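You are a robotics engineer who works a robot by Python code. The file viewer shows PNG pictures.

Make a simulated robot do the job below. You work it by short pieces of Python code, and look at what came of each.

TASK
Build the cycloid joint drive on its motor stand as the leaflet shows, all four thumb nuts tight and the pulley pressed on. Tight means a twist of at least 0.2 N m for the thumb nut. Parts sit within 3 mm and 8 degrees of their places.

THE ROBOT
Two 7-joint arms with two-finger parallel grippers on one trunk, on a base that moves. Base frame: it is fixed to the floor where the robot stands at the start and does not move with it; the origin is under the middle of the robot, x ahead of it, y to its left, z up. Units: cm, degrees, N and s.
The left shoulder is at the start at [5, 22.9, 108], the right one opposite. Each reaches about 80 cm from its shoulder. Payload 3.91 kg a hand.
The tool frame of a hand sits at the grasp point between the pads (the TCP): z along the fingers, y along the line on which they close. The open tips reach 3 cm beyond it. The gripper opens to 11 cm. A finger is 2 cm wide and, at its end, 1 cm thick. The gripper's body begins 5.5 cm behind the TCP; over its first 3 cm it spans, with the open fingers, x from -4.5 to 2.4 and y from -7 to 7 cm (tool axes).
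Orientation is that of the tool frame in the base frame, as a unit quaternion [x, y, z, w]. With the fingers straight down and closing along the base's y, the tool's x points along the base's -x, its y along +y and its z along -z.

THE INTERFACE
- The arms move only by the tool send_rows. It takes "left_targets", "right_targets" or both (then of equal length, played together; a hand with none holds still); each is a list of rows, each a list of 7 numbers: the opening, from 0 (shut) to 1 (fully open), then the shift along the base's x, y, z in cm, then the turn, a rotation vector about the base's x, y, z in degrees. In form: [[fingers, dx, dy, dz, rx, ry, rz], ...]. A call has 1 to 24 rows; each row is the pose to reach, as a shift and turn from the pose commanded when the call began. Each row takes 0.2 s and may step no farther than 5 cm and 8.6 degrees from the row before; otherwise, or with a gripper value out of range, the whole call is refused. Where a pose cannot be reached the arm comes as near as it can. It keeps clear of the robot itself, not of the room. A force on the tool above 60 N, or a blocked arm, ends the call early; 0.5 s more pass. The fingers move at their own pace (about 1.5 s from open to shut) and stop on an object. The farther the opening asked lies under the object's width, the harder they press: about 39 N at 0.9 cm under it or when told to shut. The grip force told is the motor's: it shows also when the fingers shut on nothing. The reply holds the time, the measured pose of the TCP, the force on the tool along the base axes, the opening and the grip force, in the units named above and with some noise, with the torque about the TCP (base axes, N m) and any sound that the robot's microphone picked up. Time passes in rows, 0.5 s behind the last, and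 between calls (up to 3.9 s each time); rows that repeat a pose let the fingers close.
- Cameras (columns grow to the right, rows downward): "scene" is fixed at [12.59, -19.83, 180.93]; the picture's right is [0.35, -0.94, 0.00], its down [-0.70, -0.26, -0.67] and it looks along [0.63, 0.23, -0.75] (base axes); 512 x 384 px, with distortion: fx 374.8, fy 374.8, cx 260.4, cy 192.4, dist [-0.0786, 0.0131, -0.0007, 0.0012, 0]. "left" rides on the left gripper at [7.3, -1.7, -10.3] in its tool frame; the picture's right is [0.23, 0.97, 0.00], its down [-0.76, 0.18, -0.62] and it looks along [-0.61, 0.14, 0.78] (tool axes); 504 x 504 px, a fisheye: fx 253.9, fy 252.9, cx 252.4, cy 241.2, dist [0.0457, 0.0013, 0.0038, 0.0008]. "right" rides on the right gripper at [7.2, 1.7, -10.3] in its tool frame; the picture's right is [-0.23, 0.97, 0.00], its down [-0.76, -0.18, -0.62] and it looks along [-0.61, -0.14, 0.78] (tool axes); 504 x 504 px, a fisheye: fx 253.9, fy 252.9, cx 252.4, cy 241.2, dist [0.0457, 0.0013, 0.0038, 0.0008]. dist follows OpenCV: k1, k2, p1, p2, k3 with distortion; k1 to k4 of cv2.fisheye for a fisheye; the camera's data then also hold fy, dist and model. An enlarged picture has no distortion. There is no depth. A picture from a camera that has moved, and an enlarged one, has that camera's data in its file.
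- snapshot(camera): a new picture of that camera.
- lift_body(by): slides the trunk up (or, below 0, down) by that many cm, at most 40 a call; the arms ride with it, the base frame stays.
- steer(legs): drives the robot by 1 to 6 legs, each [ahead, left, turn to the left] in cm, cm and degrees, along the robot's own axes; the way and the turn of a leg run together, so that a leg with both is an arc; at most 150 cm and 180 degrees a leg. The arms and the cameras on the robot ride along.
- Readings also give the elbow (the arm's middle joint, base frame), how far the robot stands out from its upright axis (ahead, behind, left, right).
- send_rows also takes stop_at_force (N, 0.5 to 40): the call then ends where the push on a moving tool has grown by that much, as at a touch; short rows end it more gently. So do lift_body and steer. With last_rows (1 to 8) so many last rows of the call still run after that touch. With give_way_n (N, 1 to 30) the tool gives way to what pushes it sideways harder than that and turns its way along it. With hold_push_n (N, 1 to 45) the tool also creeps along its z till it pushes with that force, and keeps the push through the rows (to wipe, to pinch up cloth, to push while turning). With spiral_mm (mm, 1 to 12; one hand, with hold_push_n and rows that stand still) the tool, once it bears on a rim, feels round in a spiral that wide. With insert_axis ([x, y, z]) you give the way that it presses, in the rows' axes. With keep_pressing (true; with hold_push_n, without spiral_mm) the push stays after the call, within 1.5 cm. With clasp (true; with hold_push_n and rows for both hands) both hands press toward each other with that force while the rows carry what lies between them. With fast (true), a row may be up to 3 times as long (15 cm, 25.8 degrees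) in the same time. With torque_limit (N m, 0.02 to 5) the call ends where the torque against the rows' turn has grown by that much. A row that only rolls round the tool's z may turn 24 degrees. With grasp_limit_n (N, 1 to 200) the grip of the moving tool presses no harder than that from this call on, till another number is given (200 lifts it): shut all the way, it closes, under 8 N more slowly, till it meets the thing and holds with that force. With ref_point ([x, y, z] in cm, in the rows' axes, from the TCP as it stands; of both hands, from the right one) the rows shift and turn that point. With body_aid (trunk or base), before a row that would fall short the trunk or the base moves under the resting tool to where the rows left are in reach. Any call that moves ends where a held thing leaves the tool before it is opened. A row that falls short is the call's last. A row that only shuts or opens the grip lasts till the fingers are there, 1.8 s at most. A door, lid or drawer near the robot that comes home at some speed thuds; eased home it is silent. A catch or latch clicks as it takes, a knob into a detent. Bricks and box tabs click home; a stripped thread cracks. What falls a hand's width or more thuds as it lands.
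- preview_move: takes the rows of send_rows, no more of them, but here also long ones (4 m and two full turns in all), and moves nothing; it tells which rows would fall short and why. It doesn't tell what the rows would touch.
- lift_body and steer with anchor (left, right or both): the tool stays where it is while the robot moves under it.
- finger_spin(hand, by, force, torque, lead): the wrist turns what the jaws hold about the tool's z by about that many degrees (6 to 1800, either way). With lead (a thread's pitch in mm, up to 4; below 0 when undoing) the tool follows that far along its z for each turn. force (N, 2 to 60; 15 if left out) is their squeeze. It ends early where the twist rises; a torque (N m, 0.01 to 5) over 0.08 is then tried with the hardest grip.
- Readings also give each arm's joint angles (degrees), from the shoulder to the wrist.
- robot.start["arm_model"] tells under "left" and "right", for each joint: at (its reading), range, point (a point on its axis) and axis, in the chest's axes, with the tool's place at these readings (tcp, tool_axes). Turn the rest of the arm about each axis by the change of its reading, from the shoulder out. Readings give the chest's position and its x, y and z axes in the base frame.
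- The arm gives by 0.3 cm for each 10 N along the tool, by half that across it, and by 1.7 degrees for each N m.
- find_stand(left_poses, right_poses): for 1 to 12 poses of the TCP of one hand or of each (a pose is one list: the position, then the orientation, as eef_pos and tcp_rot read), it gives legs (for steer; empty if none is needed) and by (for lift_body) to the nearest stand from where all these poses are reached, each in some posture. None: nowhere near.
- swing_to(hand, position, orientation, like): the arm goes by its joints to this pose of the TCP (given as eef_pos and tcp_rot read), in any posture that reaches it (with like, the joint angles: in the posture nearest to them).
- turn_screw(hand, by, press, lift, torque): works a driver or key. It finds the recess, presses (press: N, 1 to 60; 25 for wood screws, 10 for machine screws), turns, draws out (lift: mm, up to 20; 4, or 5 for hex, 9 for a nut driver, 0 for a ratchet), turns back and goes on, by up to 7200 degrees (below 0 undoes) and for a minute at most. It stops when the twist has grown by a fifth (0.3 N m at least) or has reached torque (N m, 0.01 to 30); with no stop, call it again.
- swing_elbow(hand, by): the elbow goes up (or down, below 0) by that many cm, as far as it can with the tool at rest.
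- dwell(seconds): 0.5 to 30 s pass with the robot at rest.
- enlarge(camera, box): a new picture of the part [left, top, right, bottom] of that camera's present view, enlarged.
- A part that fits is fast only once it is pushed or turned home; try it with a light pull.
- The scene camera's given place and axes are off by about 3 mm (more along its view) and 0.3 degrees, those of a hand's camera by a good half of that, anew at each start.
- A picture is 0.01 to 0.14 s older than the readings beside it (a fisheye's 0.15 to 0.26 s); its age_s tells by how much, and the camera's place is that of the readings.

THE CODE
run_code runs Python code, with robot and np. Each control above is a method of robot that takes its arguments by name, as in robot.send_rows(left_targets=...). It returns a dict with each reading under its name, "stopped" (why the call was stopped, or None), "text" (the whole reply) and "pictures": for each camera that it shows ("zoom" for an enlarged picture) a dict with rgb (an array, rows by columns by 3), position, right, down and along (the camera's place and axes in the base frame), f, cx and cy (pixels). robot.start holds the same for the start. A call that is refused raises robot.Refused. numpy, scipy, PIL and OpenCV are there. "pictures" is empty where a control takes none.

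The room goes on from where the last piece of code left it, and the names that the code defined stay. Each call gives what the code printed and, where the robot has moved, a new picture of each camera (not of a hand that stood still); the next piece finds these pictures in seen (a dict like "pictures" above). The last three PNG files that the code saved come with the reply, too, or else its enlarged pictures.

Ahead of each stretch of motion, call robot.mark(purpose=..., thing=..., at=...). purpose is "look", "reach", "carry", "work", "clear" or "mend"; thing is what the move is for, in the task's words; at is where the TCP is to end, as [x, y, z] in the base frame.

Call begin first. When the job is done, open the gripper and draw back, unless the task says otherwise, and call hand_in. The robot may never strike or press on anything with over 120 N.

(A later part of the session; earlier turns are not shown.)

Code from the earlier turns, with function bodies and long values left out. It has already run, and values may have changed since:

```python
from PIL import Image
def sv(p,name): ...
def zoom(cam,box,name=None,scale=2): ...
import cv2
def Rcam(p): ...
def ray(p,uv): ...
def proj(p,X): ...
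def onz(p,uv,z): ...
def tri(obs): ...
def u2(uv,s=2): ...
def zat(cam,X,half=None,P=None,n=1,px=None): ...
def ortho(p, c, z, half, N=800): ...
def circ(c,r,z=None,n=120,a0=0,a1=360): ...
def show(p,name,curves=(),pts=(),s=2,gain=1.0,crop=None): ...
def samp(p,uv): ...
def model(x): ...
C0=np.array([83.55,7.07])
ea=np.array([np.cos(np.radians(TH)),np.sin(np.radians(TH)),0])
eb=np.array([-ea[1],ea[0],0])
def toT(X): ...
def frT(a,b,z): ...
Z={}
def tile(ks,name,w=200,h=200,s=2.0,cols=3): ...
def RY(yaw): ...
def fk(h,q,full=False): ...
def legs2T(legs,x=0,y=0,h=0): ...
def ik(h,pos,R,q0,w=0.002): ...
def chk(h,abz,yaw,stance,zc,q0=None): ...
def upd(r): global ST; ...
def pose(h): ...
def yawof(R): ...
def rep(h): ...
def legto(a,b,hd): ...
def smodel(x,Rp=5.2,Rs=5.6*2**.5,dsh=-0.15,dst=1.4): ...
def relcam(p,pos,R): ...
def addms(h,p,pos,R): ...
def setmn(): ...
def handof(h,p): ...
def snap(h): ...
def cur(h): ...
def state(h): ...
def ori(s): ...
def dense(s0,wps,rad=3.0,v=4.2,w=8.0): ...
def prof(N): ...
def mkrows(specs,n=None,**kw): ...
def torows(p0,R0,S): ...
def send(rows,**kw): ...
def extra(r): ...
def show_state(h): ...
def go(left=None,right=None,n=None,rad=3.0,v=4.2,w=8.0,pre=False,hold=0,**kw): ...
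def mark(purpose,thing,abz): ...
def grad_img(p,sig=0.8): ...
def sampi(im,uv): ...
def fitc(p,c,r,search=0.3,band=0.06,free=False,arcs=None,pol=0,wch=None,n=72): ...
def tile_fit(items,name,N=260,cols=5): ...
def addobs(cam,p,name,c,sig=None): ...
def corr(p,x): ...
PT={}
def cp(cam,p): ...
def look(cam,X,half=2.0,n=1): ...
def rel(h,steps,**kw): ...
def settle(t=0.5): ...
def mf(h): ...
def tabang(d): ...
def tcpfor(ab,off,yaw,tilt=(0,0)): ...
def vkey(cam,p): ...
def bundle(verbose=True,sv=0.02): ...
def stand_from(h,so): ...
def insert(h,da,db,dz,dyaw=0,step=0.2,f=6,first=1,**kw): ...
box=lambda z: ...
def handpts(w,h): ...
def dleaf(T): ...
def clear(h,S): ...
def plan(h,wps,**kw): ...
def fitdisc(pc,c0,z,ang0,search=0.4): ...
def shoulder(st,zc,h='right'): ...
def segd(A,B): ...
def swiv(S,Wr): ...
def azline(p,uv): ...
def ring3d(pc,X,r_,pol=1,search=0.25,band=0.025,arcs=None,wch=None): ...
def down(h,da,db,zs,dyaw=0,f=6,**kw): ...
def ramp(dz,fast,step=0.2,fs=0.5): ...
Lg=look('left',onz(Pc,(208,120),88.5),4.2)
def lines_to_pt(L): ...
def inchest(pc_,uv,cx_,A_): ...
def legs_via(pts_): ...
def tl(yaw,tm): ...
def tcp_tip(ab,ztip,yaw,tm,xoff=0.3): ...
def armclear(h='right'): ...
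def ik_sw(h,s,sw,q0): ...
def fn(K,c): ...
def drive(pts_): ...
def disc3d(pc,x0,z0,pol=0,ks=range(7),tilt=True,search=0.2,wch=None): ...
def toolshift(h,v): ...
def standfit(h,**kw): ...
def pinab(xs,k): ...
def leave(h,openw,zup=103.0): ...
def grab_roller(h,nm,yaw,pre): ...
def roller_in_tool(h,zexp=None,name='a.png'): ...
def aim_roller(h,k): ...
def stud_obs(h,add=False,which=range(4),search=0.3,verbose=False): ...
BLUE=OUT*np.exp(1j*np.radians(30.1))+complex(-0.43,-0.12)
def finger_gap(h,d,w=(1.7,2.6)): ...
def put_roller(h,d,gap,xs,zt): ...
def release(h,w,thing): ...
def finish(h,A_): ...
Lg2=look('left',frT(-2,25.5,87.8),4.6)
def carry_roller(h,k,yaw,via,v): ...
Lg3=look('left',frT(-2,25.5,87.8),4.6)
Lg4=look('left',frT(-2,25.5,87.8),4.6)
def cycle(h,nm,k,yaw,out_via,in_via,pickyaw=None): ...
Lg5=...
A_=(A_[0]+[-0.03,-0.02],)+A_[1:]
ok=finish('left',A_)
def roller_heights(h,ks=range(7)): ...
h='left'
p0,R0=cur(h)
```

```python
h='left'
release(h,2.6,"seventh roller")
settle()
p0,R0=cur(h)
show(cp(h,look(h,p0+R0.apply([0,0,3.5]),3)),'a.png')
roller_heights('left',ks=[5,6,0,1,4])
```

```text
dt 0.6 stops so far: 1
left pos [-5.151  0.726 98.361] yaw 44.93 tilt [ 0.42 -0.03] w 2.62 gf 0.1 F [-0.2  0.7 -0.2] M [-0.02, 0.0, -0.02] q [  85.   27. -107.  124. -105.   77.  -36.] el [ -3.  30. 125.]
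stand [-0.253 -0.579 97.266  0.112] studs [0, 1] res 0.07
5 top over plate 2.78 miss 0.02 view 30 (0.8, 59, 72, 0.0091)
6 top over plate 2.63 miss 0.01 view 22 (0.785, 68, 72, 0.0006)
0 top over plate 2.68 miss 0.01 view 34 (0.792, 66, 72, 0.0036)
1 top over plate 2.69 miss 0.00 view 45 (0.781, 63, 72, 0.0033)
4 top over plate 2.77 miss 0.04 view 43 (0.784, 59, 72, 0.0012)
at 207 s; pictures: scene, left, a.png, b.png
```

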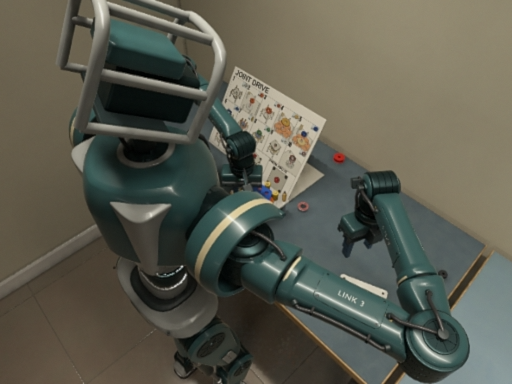

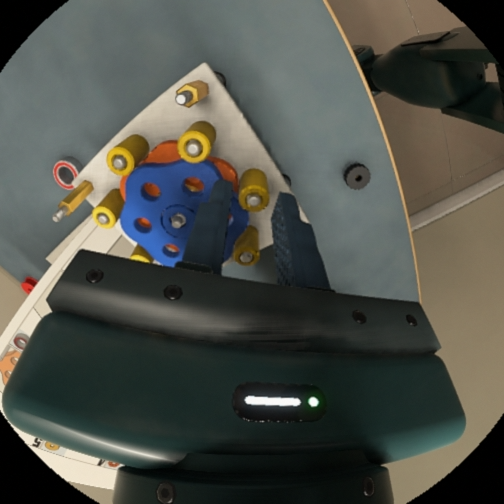

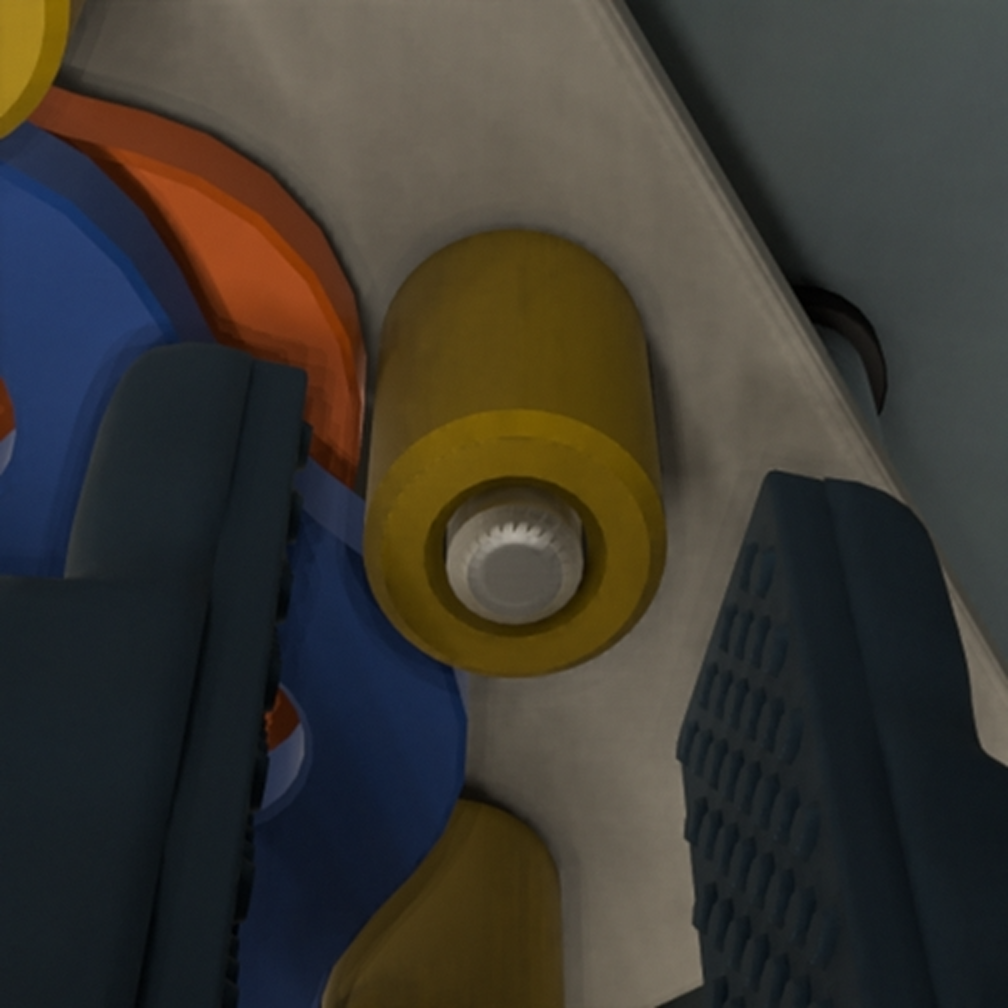

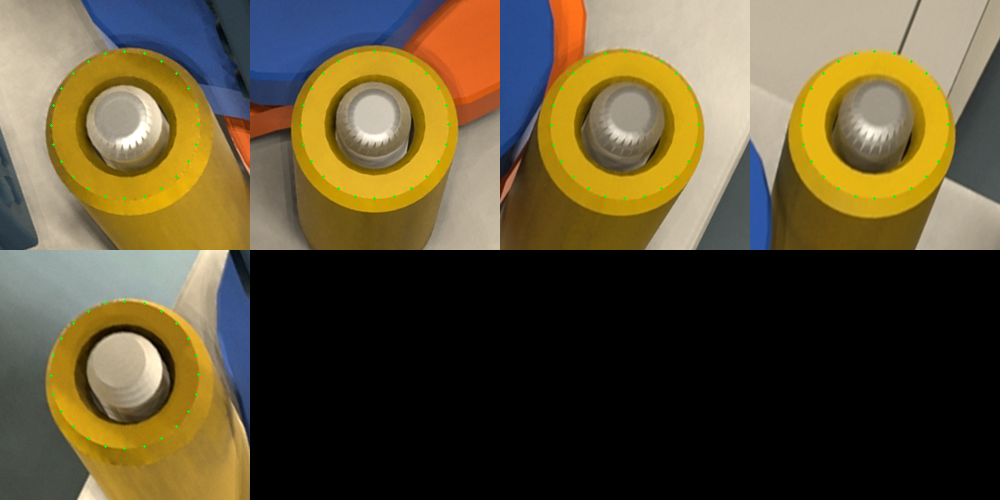

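```python
for n,p in (('a.png',Lg),('b.png',Lg2),('c.png',Lg3)):
    pc=cp('left',p);print(toT(pc['position']),pc['f'],pc['rgb'].shape)
    show(pc,n,gain=1.2)
for p in (Lg4,Lg5):
    pc=cp('left',p);print(toT(pc['position']),pc['f'])
```

```text
[ -8.59   22.034 116.317] 1140.1 (504, 504, 3)
[ -0.963   9.987 100.877] 854.6 (504, 504, 3)
[ -1.952  -2.051 111.307] 1244.4 (504, 504, 3)
[ -7.194  -1.308 111.587] 1270.4
[-16.66   12.848 101.057] 1013.8
at 207 s; pictures: a.png, b.png, c.png
```

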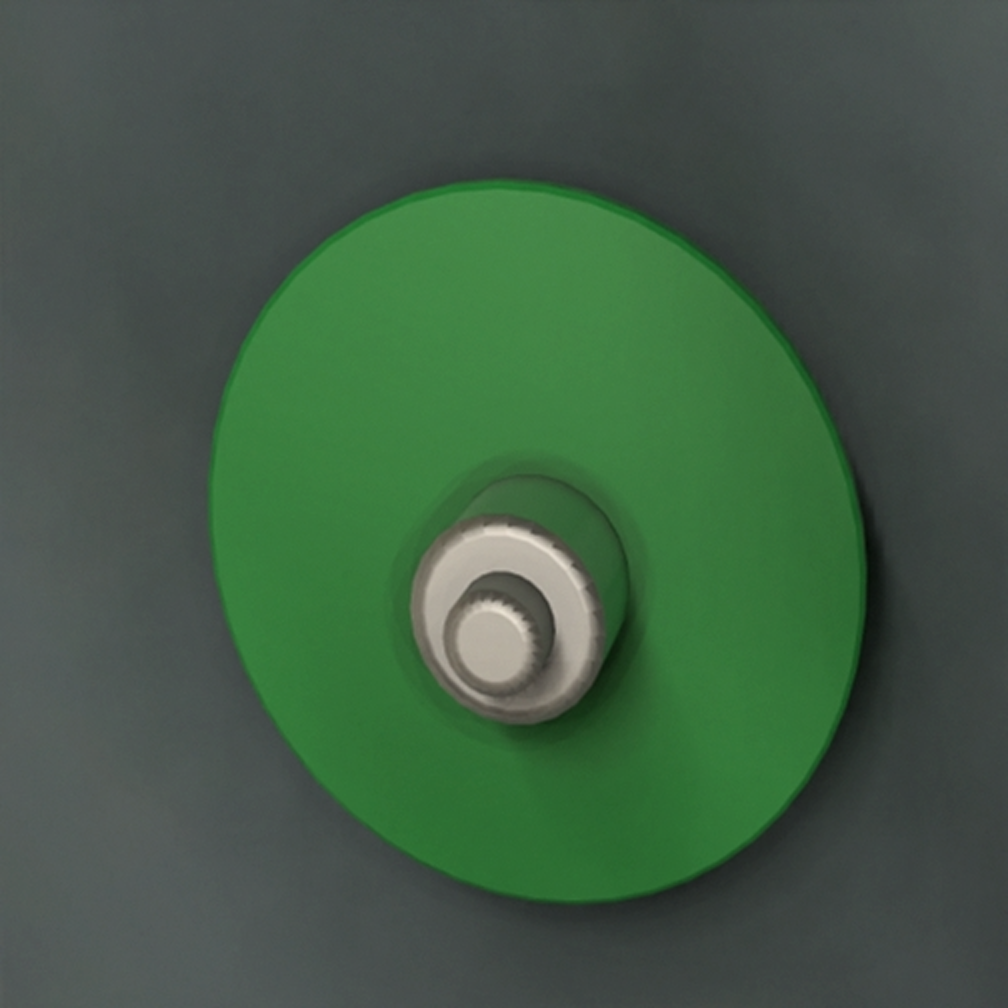

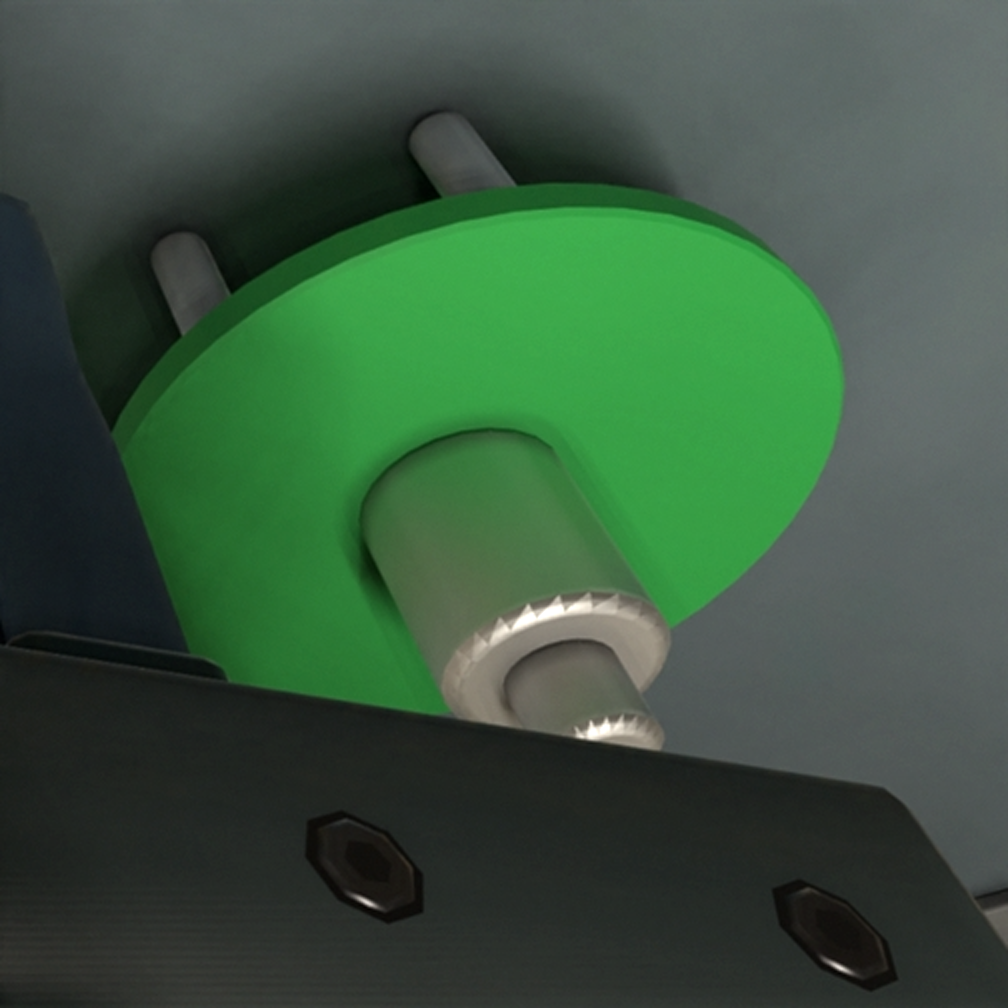

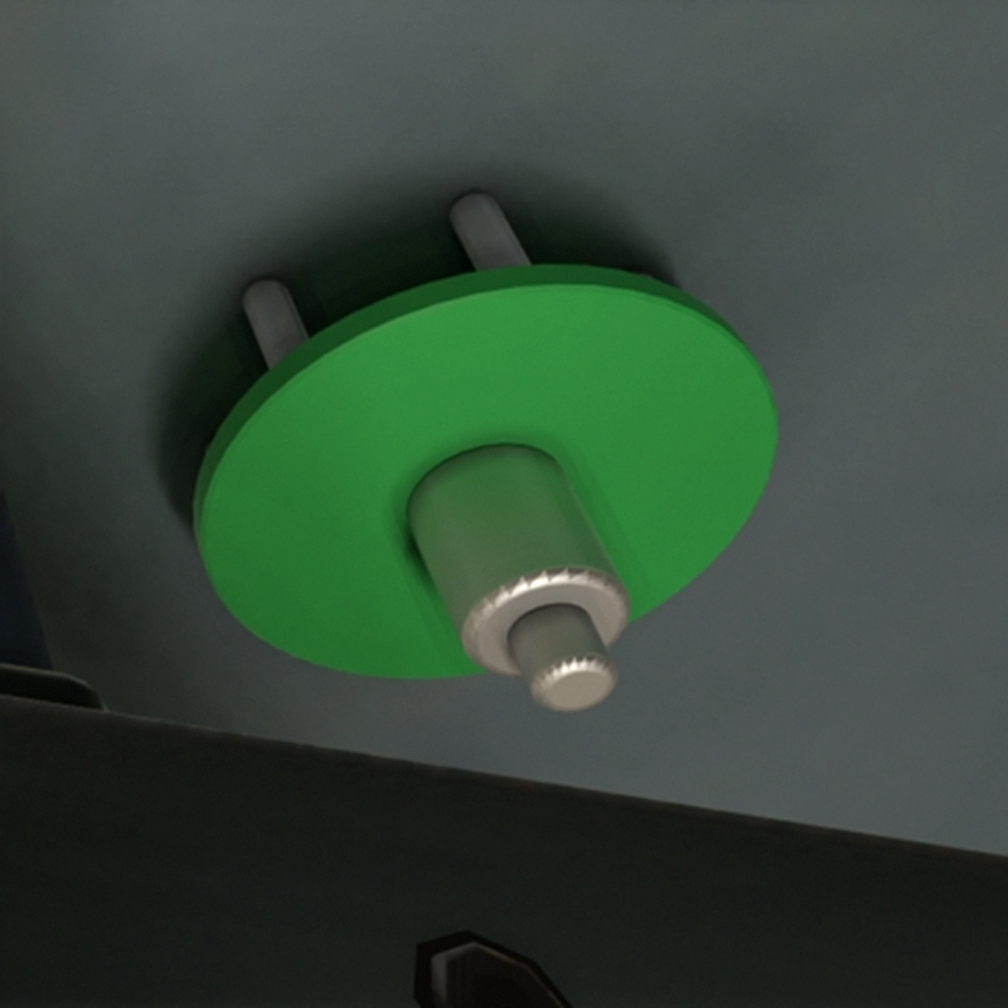

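```python
for n,p in (('a.png',Lg4),('b.png',Lg5)):
    pc=cp('left',p);show(pc,n,gain=1.2)
show(cp('scene',Z['green']),'c.png',gain=1.2)
print(toT(PT['green']) if 'green' in PT else PT.keys())
print({k:np.round(toT(v),2) for k,v in PT.items()})
```

```text
dict_keys(['n1', 'n2', 'ocam', 'r4', 'r5', 'r6', 'r7', 'pulley', 'bcam', 'washer', 'r1', 'r2', 'r3'])
{'n1': array([-12.86,   7.81,  87.38]), 'n2': array([-10.19, -23.3 ,  87.32]), 'ocam': array([ -8.97, -12.29,  86.81]), 'r4': array([ -2.88, -16.76,  88.65]), 'r5': array([ 23.82, -22.93,  88.66]), 'r6': array([ 12.85, -20.07,  88.66]), 'r7': array([ 11.18, -33.56,  88.66]), 'pulley': array([38.64, -2.49, 87.7 ]), 'bcam': array([33.58, 15.63, 86.8 ]), 'washer': array([-7.59, 44.46, 87.45]), 'r1': array([ 3.  , 16.38, 88.66]), 'r2': array([-3.22, 13.  , 88.75]), 'r3': array([-13.85,  19.65,  88.69])}
at 207 s; pictures: a.png, b.png, c.png
```

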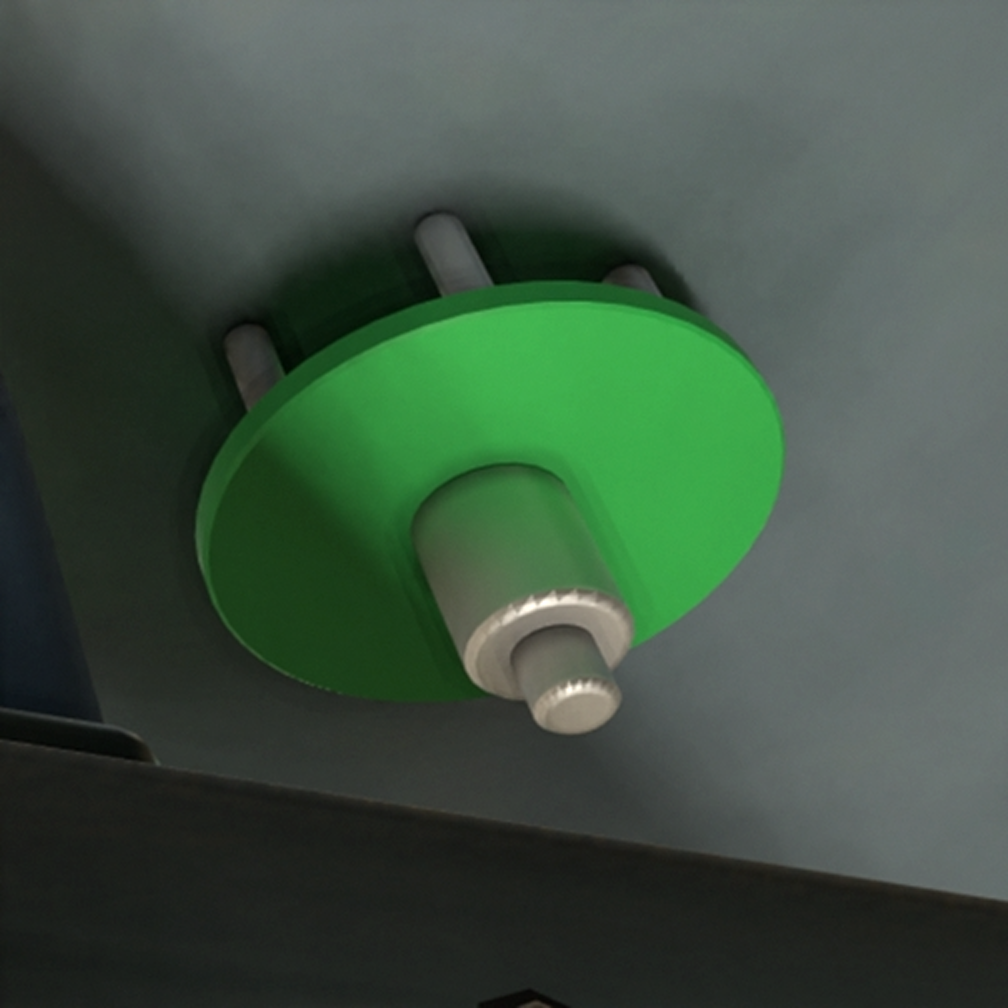

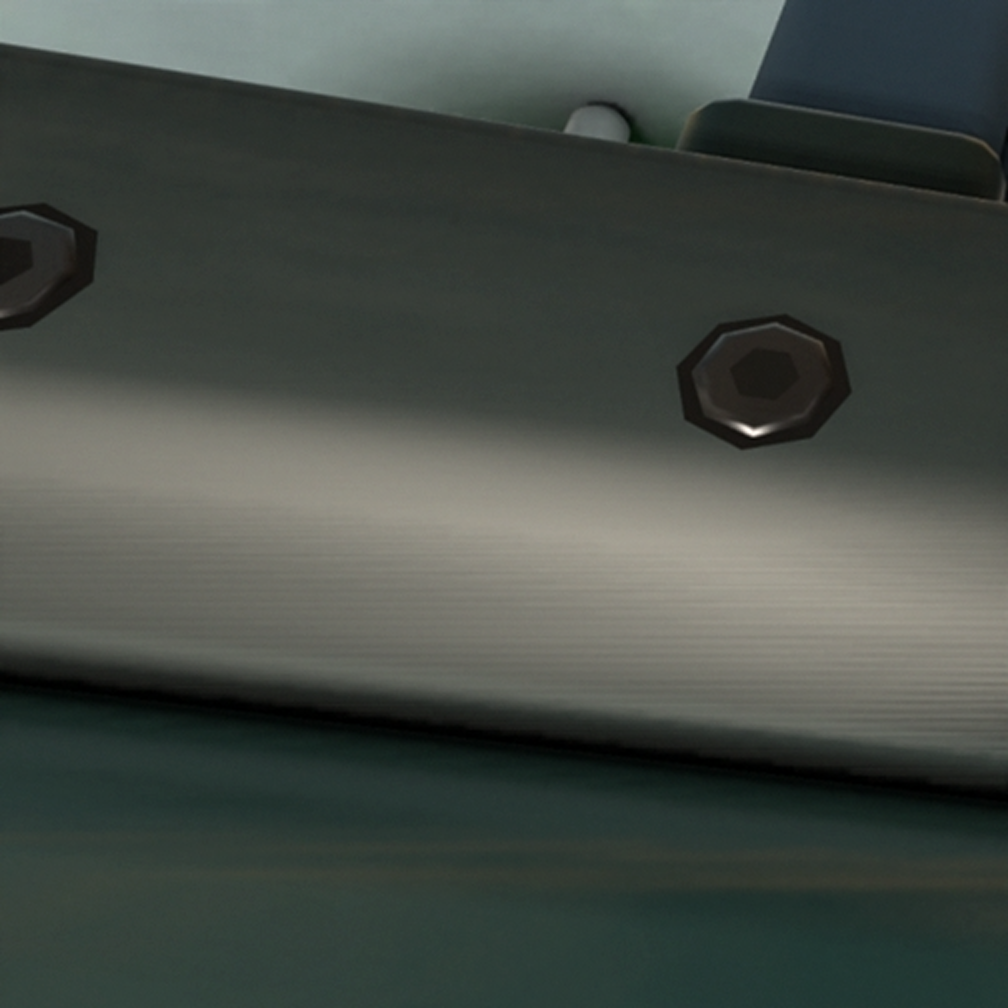

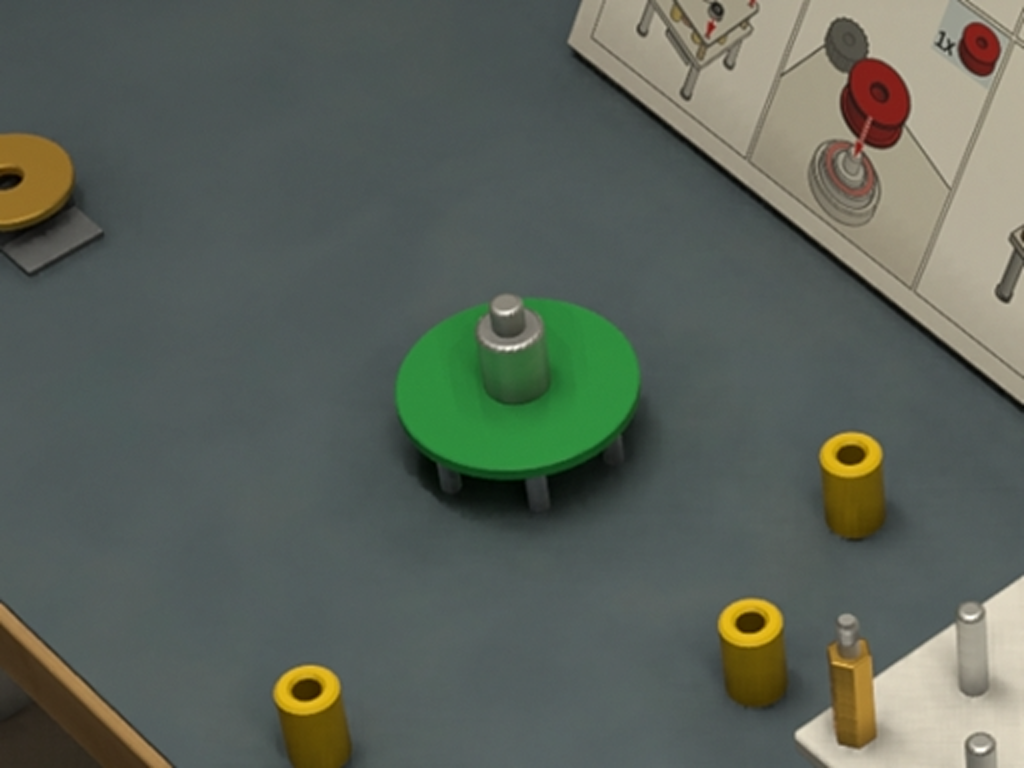

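```python
V=[cp('left',Lg),cp('left',Lg2),cp('left',Lg3),cp('left',Lg4),cp('scene',Z['green'])]
top=[(492,645),None,(577,690),(578,712),(506,303)]
def tri_(obs):
    A=np.zeros((3,3));b=np.zeros(3)
    for p,uv in obs:
        d=ray(p,u2(uv));M=np.eye(3)-np.outer(d,d);A+=M;b+=M@p['position']
    X=np.linalg.solve(A,b);return X,[np.round(np.linalg.norm(np.cross(X-p['position'],ray(p,u2(uv)))),3) for p,uv in obs]
try:
    X,res=tri_([(p,uv) for p,uv in zip(V,top) if uv]);print(toT(X),res)
except Exception as e: print(e)
```

```text
[-2.112 25.442 91.648] [np.float64(0.032), np.float64(0.133), np.float64(0.023), np.float64(0.113)]
at 207 s; pictures: none, as the robot has not moved
```

```python
def vaxis(pc,uv,X0):
    # height at which the pixel's ray passes the vertical through X0
    d=ray(pc,uv);o=pc['position'];t=((X0[:2]-o[:2])@d[:2])/(d[:2]@d[:2]);return o+t*d
for z in (88.6,88.8):
  for i,pc in enumerate(V):
    c=fitc(pc,frT(-2.11,25.44,z),3.45,search=0.5,band=0.12,free=True,wch=[-0.5,1,-0.5]);print(z,i,toT(c),fitc.info)
def cmodel(a,b,ph,zd=88.75,z0=86.1):
    C=[circ(frT(a,b,zd),3.45),circ(frT(a,b,zd),0.85),circ(frT(a,b,90.75),0.85),circ(frT(a,b,91.55),0.4)]
    for k in range(6):
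        t=np.radians(ph+60*k);C.append(circ(frT(a+2.8*np.cos(t),b+2.8*np.sin(t),z0+0.1),0.3))
    return C
feet={1:[(180,262),(441,141)],2:[(267,302),(474,216)],3:[(247,346),(440,236),(630,288)],4:[(450,483),(539,502),(614,455)]}
for i,F in feet.items():
    for uv in F:
        P=toT(onz(V[i],u2(uv),86.2));d=P[:2]-[-2.11,25.44];print(i,P,np.hypot(*d).round(2),(np.degrees(np.arctan2(d[1],d[0]))%60).round(1))
```

```text
88.6 0 [-2.177 25.466 88.6  ] (3.594, 72, 72, 0.0037)
88.6 1 [-2.059 24.963 88.6  ] (3.546, 44, 72, 0.0166)
88.6 2 [-2.203 24.99  88.6  ] (3.574, 59, 72, 0.0131)
88.6 3 [-2.194 25.248 88.6  ] (3.575, 57, 72, 0.0125)
88.6 4 [-2.11  25.377 88.6  ] (3.592, 46, 72, 0.0075)
88.8 0 [-2.224 25.441 88.8  ] (3.568, 72, 72, 0.0037)
88.8 1 [-2.046 24.715 88.8  ] (3.486, 46, 72, 0.0143)
88.8 2 [-2.201 24.752 88.8  ] (3.543, 58, 72, 0.0137)
88.8 3 [-2.237 25.011 88.8  ] (3.547, 58, 72, 0.013)
88.8 4 [-2.219 25.198 88.8  ] (3.588, 47, 72, 0.0098)
1 [-0.656 22.73  86.2  ] 3.08 58.2
1 [-3.443 22.67  86.2  ] 3.07 4.3
2 [-0.795 22.749 86.2  ] 3.0 56.0
2 [-3.567 22.712 86.2  ] 3.09 1.9
3 [-0.749 22.905 86.2  ] 2.88 58.2
3 [-3.556 22.897 86.2  ] 2.93 0.4
3 [-4.994 25.36  86.2  ] 2.89 1.6
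4 [-4.863 25.465 86.2  ] 2.75 59.5
4 [-3.421 23.043 86.2  ] 2.73 1.3
4 [-0.595 23.047 86.2  ] 2.83 2.3
at 207 s; pictures: none, as the robot has not moved
```

```python
h='left'
xs=standfit(h)
p=look(h,frT(xs[0]+0.3,xs[1]-0.5,xs[2]-2.2),4.2);pc=cp(h,p)
xb=disc3d(pc,(xs[0],xs[1]+0.3,30),xs[2]-2.2,tilt=False)
C=[]
for k in range(6):
    t=np.radians(30+60*k);u=2.8*np.array([np.cos(t),np.sin(t)])
    C+=[circ(frT(xs[0]+u[0],xs[1]+0.3+u[1],xs[2]-2.2),0.655),circ(frT(xs[0]+u[0],xs[1]-0.3+u[1],xs[2]-3.3),0.655)]
show(pc,'a.png',curves=C,gain=1.3)
```

```text
stand [-0.253 -0.579 97.266  0.112] studs [0, 1] res 0.07
  hole 6 rejected (1.334, 44, 72, 0.0054)
disc [-0.162 -0.294 94.958 32.668  0.001 -0.003] 6 res 1.207
at 207 s; pictures: a.png
```

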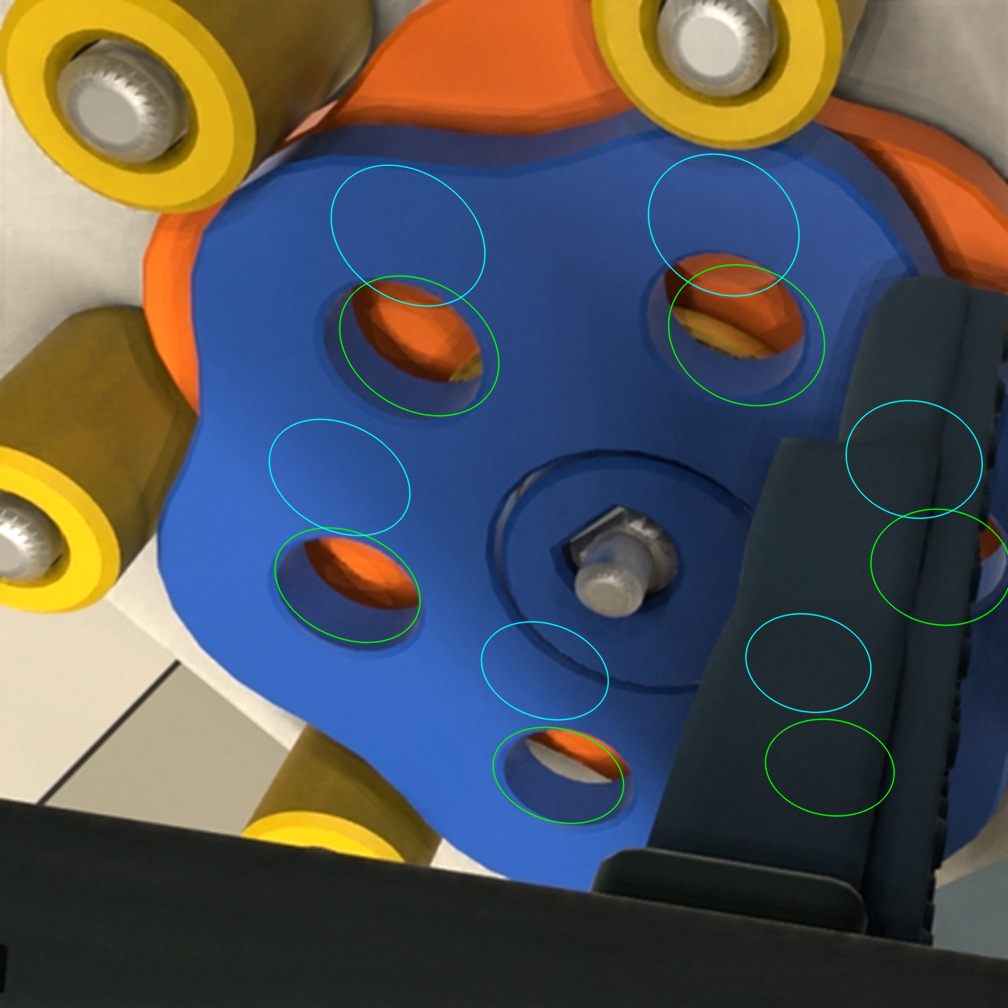

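```python
xb=disc3d(pc,(xs[0],xs[1]+0.3,32.5),xs[2]-2.2,tilt=False,ks=[0,5,4,3],search=0.1)
print('blue rel',xb[:2]-xs[:2],xb[2]-xs[2],xb[3]-xs[3])
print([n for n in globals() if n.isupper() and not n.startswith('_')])
print(BLUE.shape)
p2=look(h,frT(xs[0]-0.3,xs[1]-2.0,xs[2]-3.0),4.5);pc2=cp(h,p2)
def orthoT(p,c,z,half,N=1000):
    g=(np.arange(N)-(N-1)/2)*(2*half/N)
    A=c[0]-g[:,None]+0*g[None,:];B=c[1]-g[None,:]+0*g[:,None]
    X=np.r_[C0,0][None,None]+A[...,None]*ea+B[...,None]*eb+np.array([0,0,z])
    uv=proj(p,X.reshape(-1,3)).reshape(N,N,2).astype(np.float32)
    return cv2.remap(np.asarray(p['rgb'],np.float32),uv[...,0],uv[...,1],cv2.INTER_CUBIC).clip(0,255).astype(np.uint8)
Image.fromarray(orthoT(pc2,xs[:2],xs[2]-3.3,6)).save('a.png')
show(pc2,'b.png',gain=1.2)
```

```text
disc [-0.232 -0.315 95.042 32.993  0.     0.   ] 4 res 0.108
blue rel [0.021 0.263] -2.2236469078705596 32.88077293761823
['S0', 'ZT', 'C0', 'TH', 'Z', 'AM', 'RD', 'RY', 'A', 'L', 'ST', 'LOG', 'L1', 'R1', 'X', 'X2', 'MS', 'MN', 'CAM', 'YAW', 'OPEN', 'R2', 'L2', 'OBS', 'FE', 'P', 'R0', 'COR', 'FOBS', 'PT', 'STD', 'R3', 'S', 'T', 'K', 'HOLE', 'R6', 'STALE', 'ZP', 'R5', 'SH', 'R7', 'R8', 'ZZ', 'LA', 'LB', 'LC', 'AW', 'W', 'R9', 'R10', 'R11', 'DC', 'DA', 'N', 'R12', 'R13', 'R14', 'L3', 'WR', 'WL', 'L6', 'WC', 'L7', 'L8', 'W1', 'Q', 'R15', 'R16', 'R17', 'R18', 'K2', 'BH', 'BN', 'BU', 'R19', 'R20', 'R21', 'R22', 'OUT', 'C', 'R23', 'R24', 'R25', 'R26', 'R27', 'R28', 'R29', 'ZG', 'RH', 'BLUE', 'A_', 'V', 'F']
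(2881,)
at 207 s; pictures: a.png, b.png
```

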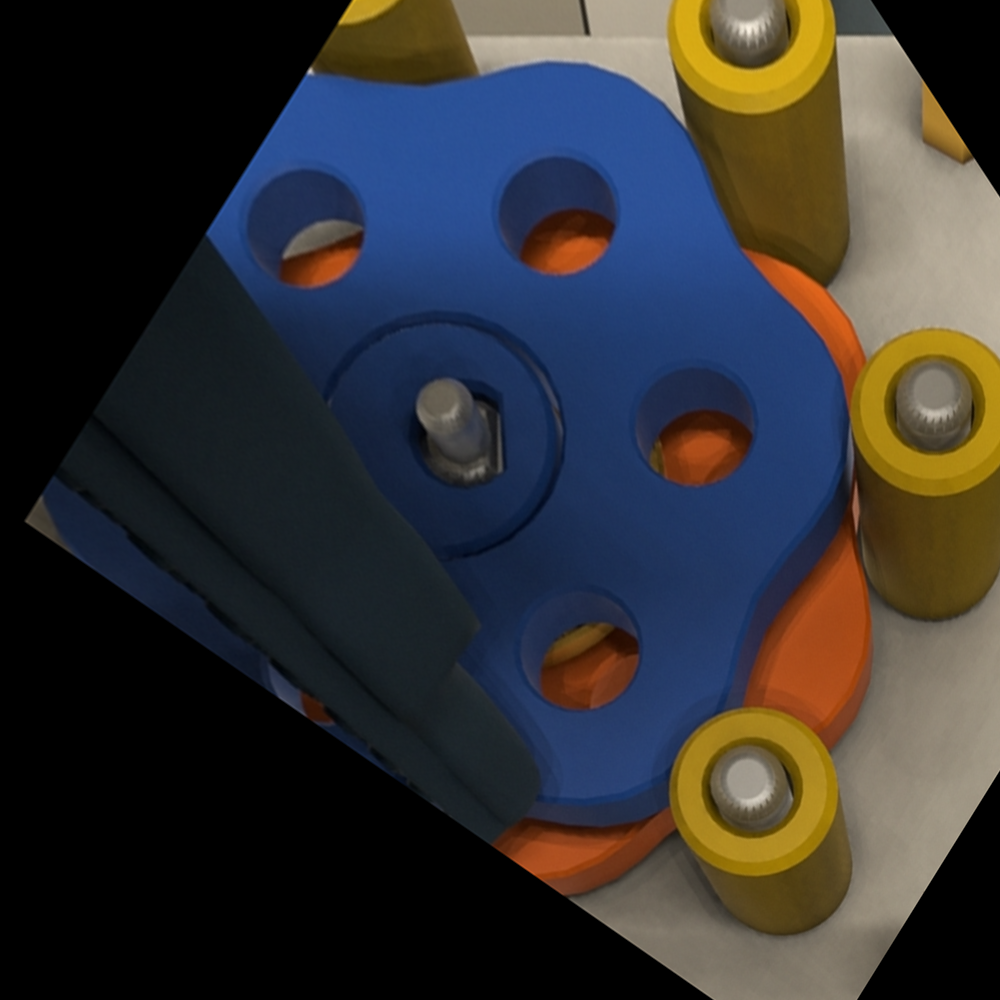

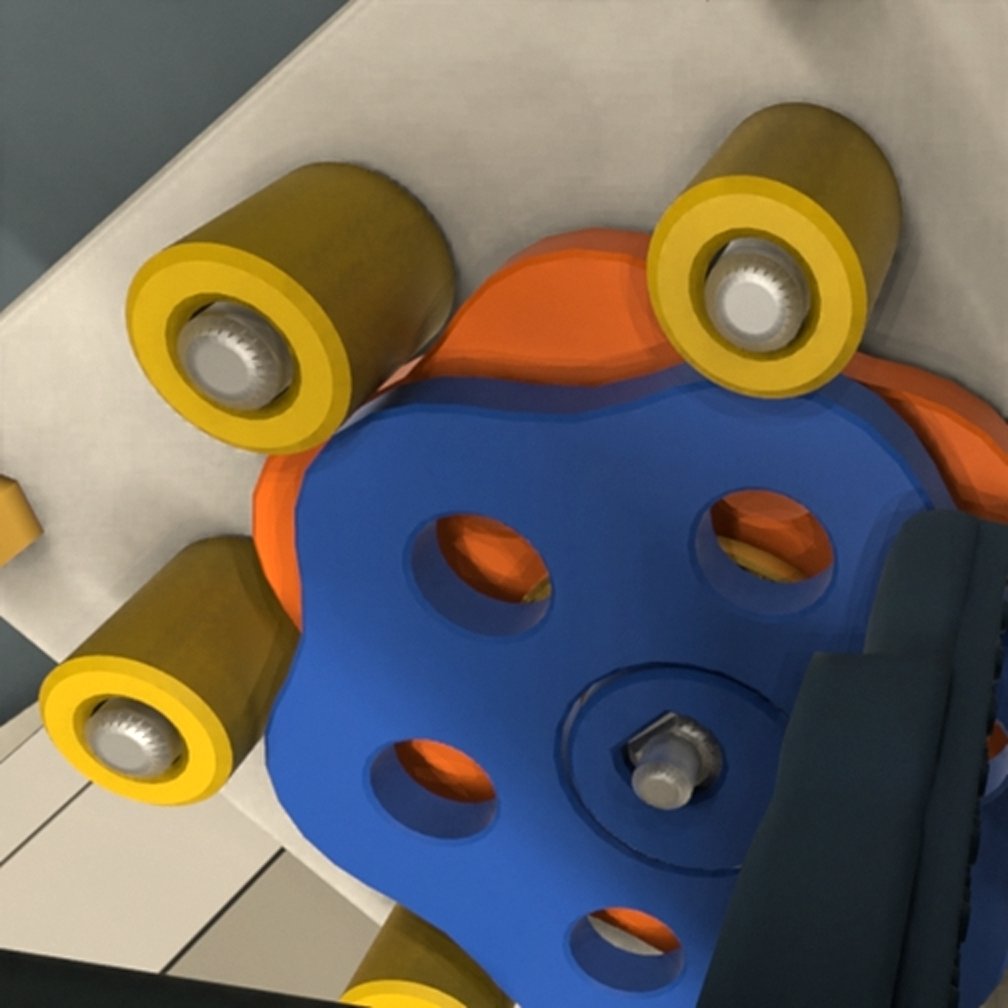

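```python
B=BLUE-complex(-0.43,-0.12);ang=np.angle(B);rad=np.abs(B)
# harmonic model of the outline about its own centre
def harm(t,n=3): return np.stack([np.ones_like(t)]+[f(6*k*t) for k in range(1,n+1) for f in(np.cos,np.sin)]+[np.cos(t),np.sin(t)],1)
co=np.linalg.lstsq(harm(ang),rad,rcond=None)[0];print(co.round(3),(harm(ang)@co-rad).std())
ph0=np.degrees(np.arctan2(co[2],co[1]))/6;print('lobe at',ph0)
def rprof(t): # lobe at t=0
    tt=t+np.radians(ph0);return harm(tt)[:,:7]@co[:7]
zt=xs[2]-3.3
im=orthoT(pc2,xs[:2],zt,6).astype(float)
def pix(ab): return np.c_[499.5-(ab[:,1]-xs[1])*1000/12,499.5-(ab[:,0]-xs[0])*1000/12]
out=im.copy().astype(np.uint8)
for th,col in((0,(0,255,0)),(3,(0,255,255))):
    t=np.radians(np.arange(0,361,1.));r_=rprof(t-np.radians(th))
    ab=np.c_[xs[0]+r_*np.cos(t),xs[1]-0.3+r_*np.sin(t)]
    cv2.polylines(out,[np.round(pix(ab)*16).astype(np.int32)],False,col,1,cv2.LINE_AA,4)
Image.fromarray(out[200:1000,300:1000]).resize((1050,1200),Image.BICUBIC).save('a.png')
```

```text
[ 4.239 -0.304 -0.003 -0.022 -0.     0.004  0.     0.     0.   ] 0.001504009425018475
lobe at -29.899999999999995
at 207 s; pictures: a.png
```

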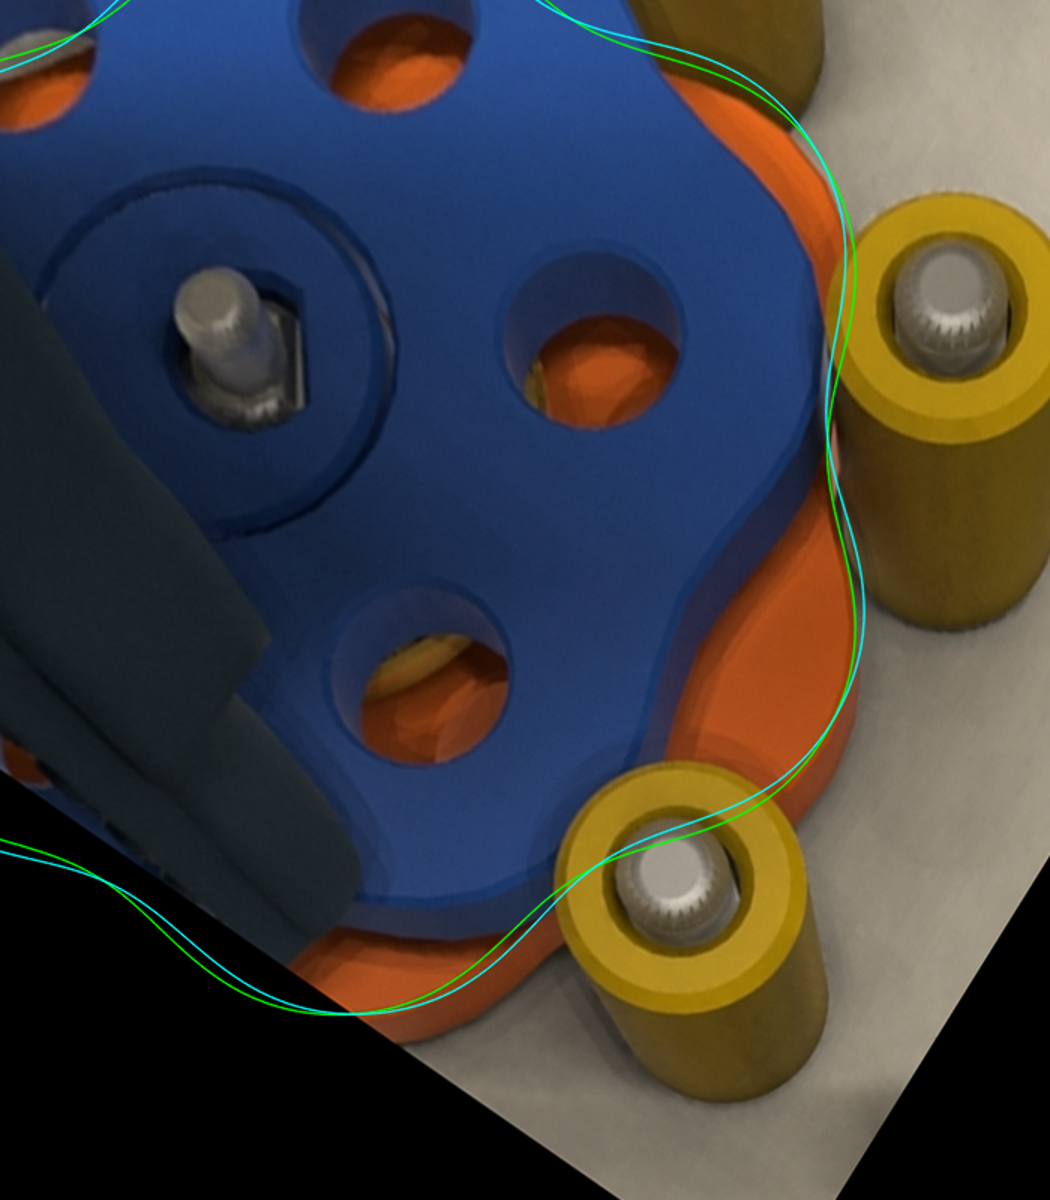

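```python
h='left';s0=state(h)[0]
GC=np.array([-2.15,25.45])
wps=[(s0[0],s0[1],103.0,s0[3],2.6),(GC[0],GC[1],102.5,47,4.6),(GC[0],GC[1],92.6,47,4.6)]
plan(h,wps,rad=2.5)
```

```text
leaflet [15.9 17.  17.3 16.8 16.3 15.9 15.4 14.9 13.1 11.4 10.3  9.8] 
stand [ 0.   1.4  2.5  2.5  3.6  7.  10.7 14.4 14.6 12.1 10.8 10.2] 
wall min 40.90567561564922
N 12 every row is in reach
at 207 s; pictures: scene
```

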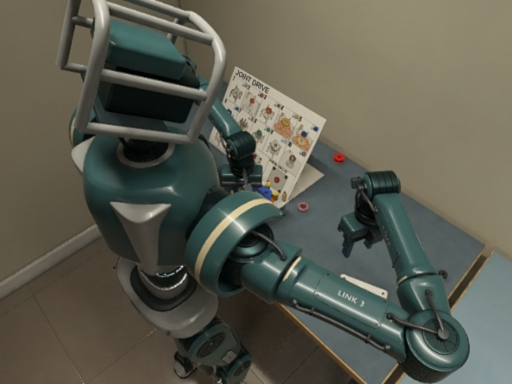

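```python
mark("reach","green carrier",(GC[0],GC[1],91.8))
go(left=wps,rad=2.5)
settle()
p=look(h,frT(GC[0],GC[1],88.5),4.5);pc=cp(h,p)
c=fitc(pc,frT(GC[0],GC[1],88.45),3.59,search=0.5,band=0.1,free=True,wch=[-0.5,1,-0.5]);print(toT(c),fitc.info)
p2=look(h,frT(GC[0],GC[1],91.0),1.8);pc2=cp(h,p2)
c2=fitc(pc2,frT(GC[0],GC[1],91.65),0.28,search=0.4,band=0.03,free=True,pol=1);print(toT(c2),fitc.info)
show(pc,'a.png',curves=[circ(c,3.59)]+cmodel(*toT(c)[:2],0.3)[4:],gain=1.2);show(pc2,'b.png',curves=[circ(c2,fitc.info[0])])
```

```text
>> left joints allow a turn about the tool's z of: [90.0, -250.0] | stops so far: 1
left pos [-2.303 25.44  92.537] yaw 47.10 tilt [-0.1   0.05] w 4.6 gf 0.0 F [-0.8  0.3  0.6] M [0.0, 0.01, 0.01] q [  82.   70. -115.  120. -109.   64.  -80.] el [-20.  46. 125.]
[-2.163 25.207 88.45 ] (3.604, 55, 72, 0.0155)
[-2.211 25.386 91.65 ] (0.308, 29, 72, 0.0074)
at 210 s; pictures: scene, left, a.png, b.png
```

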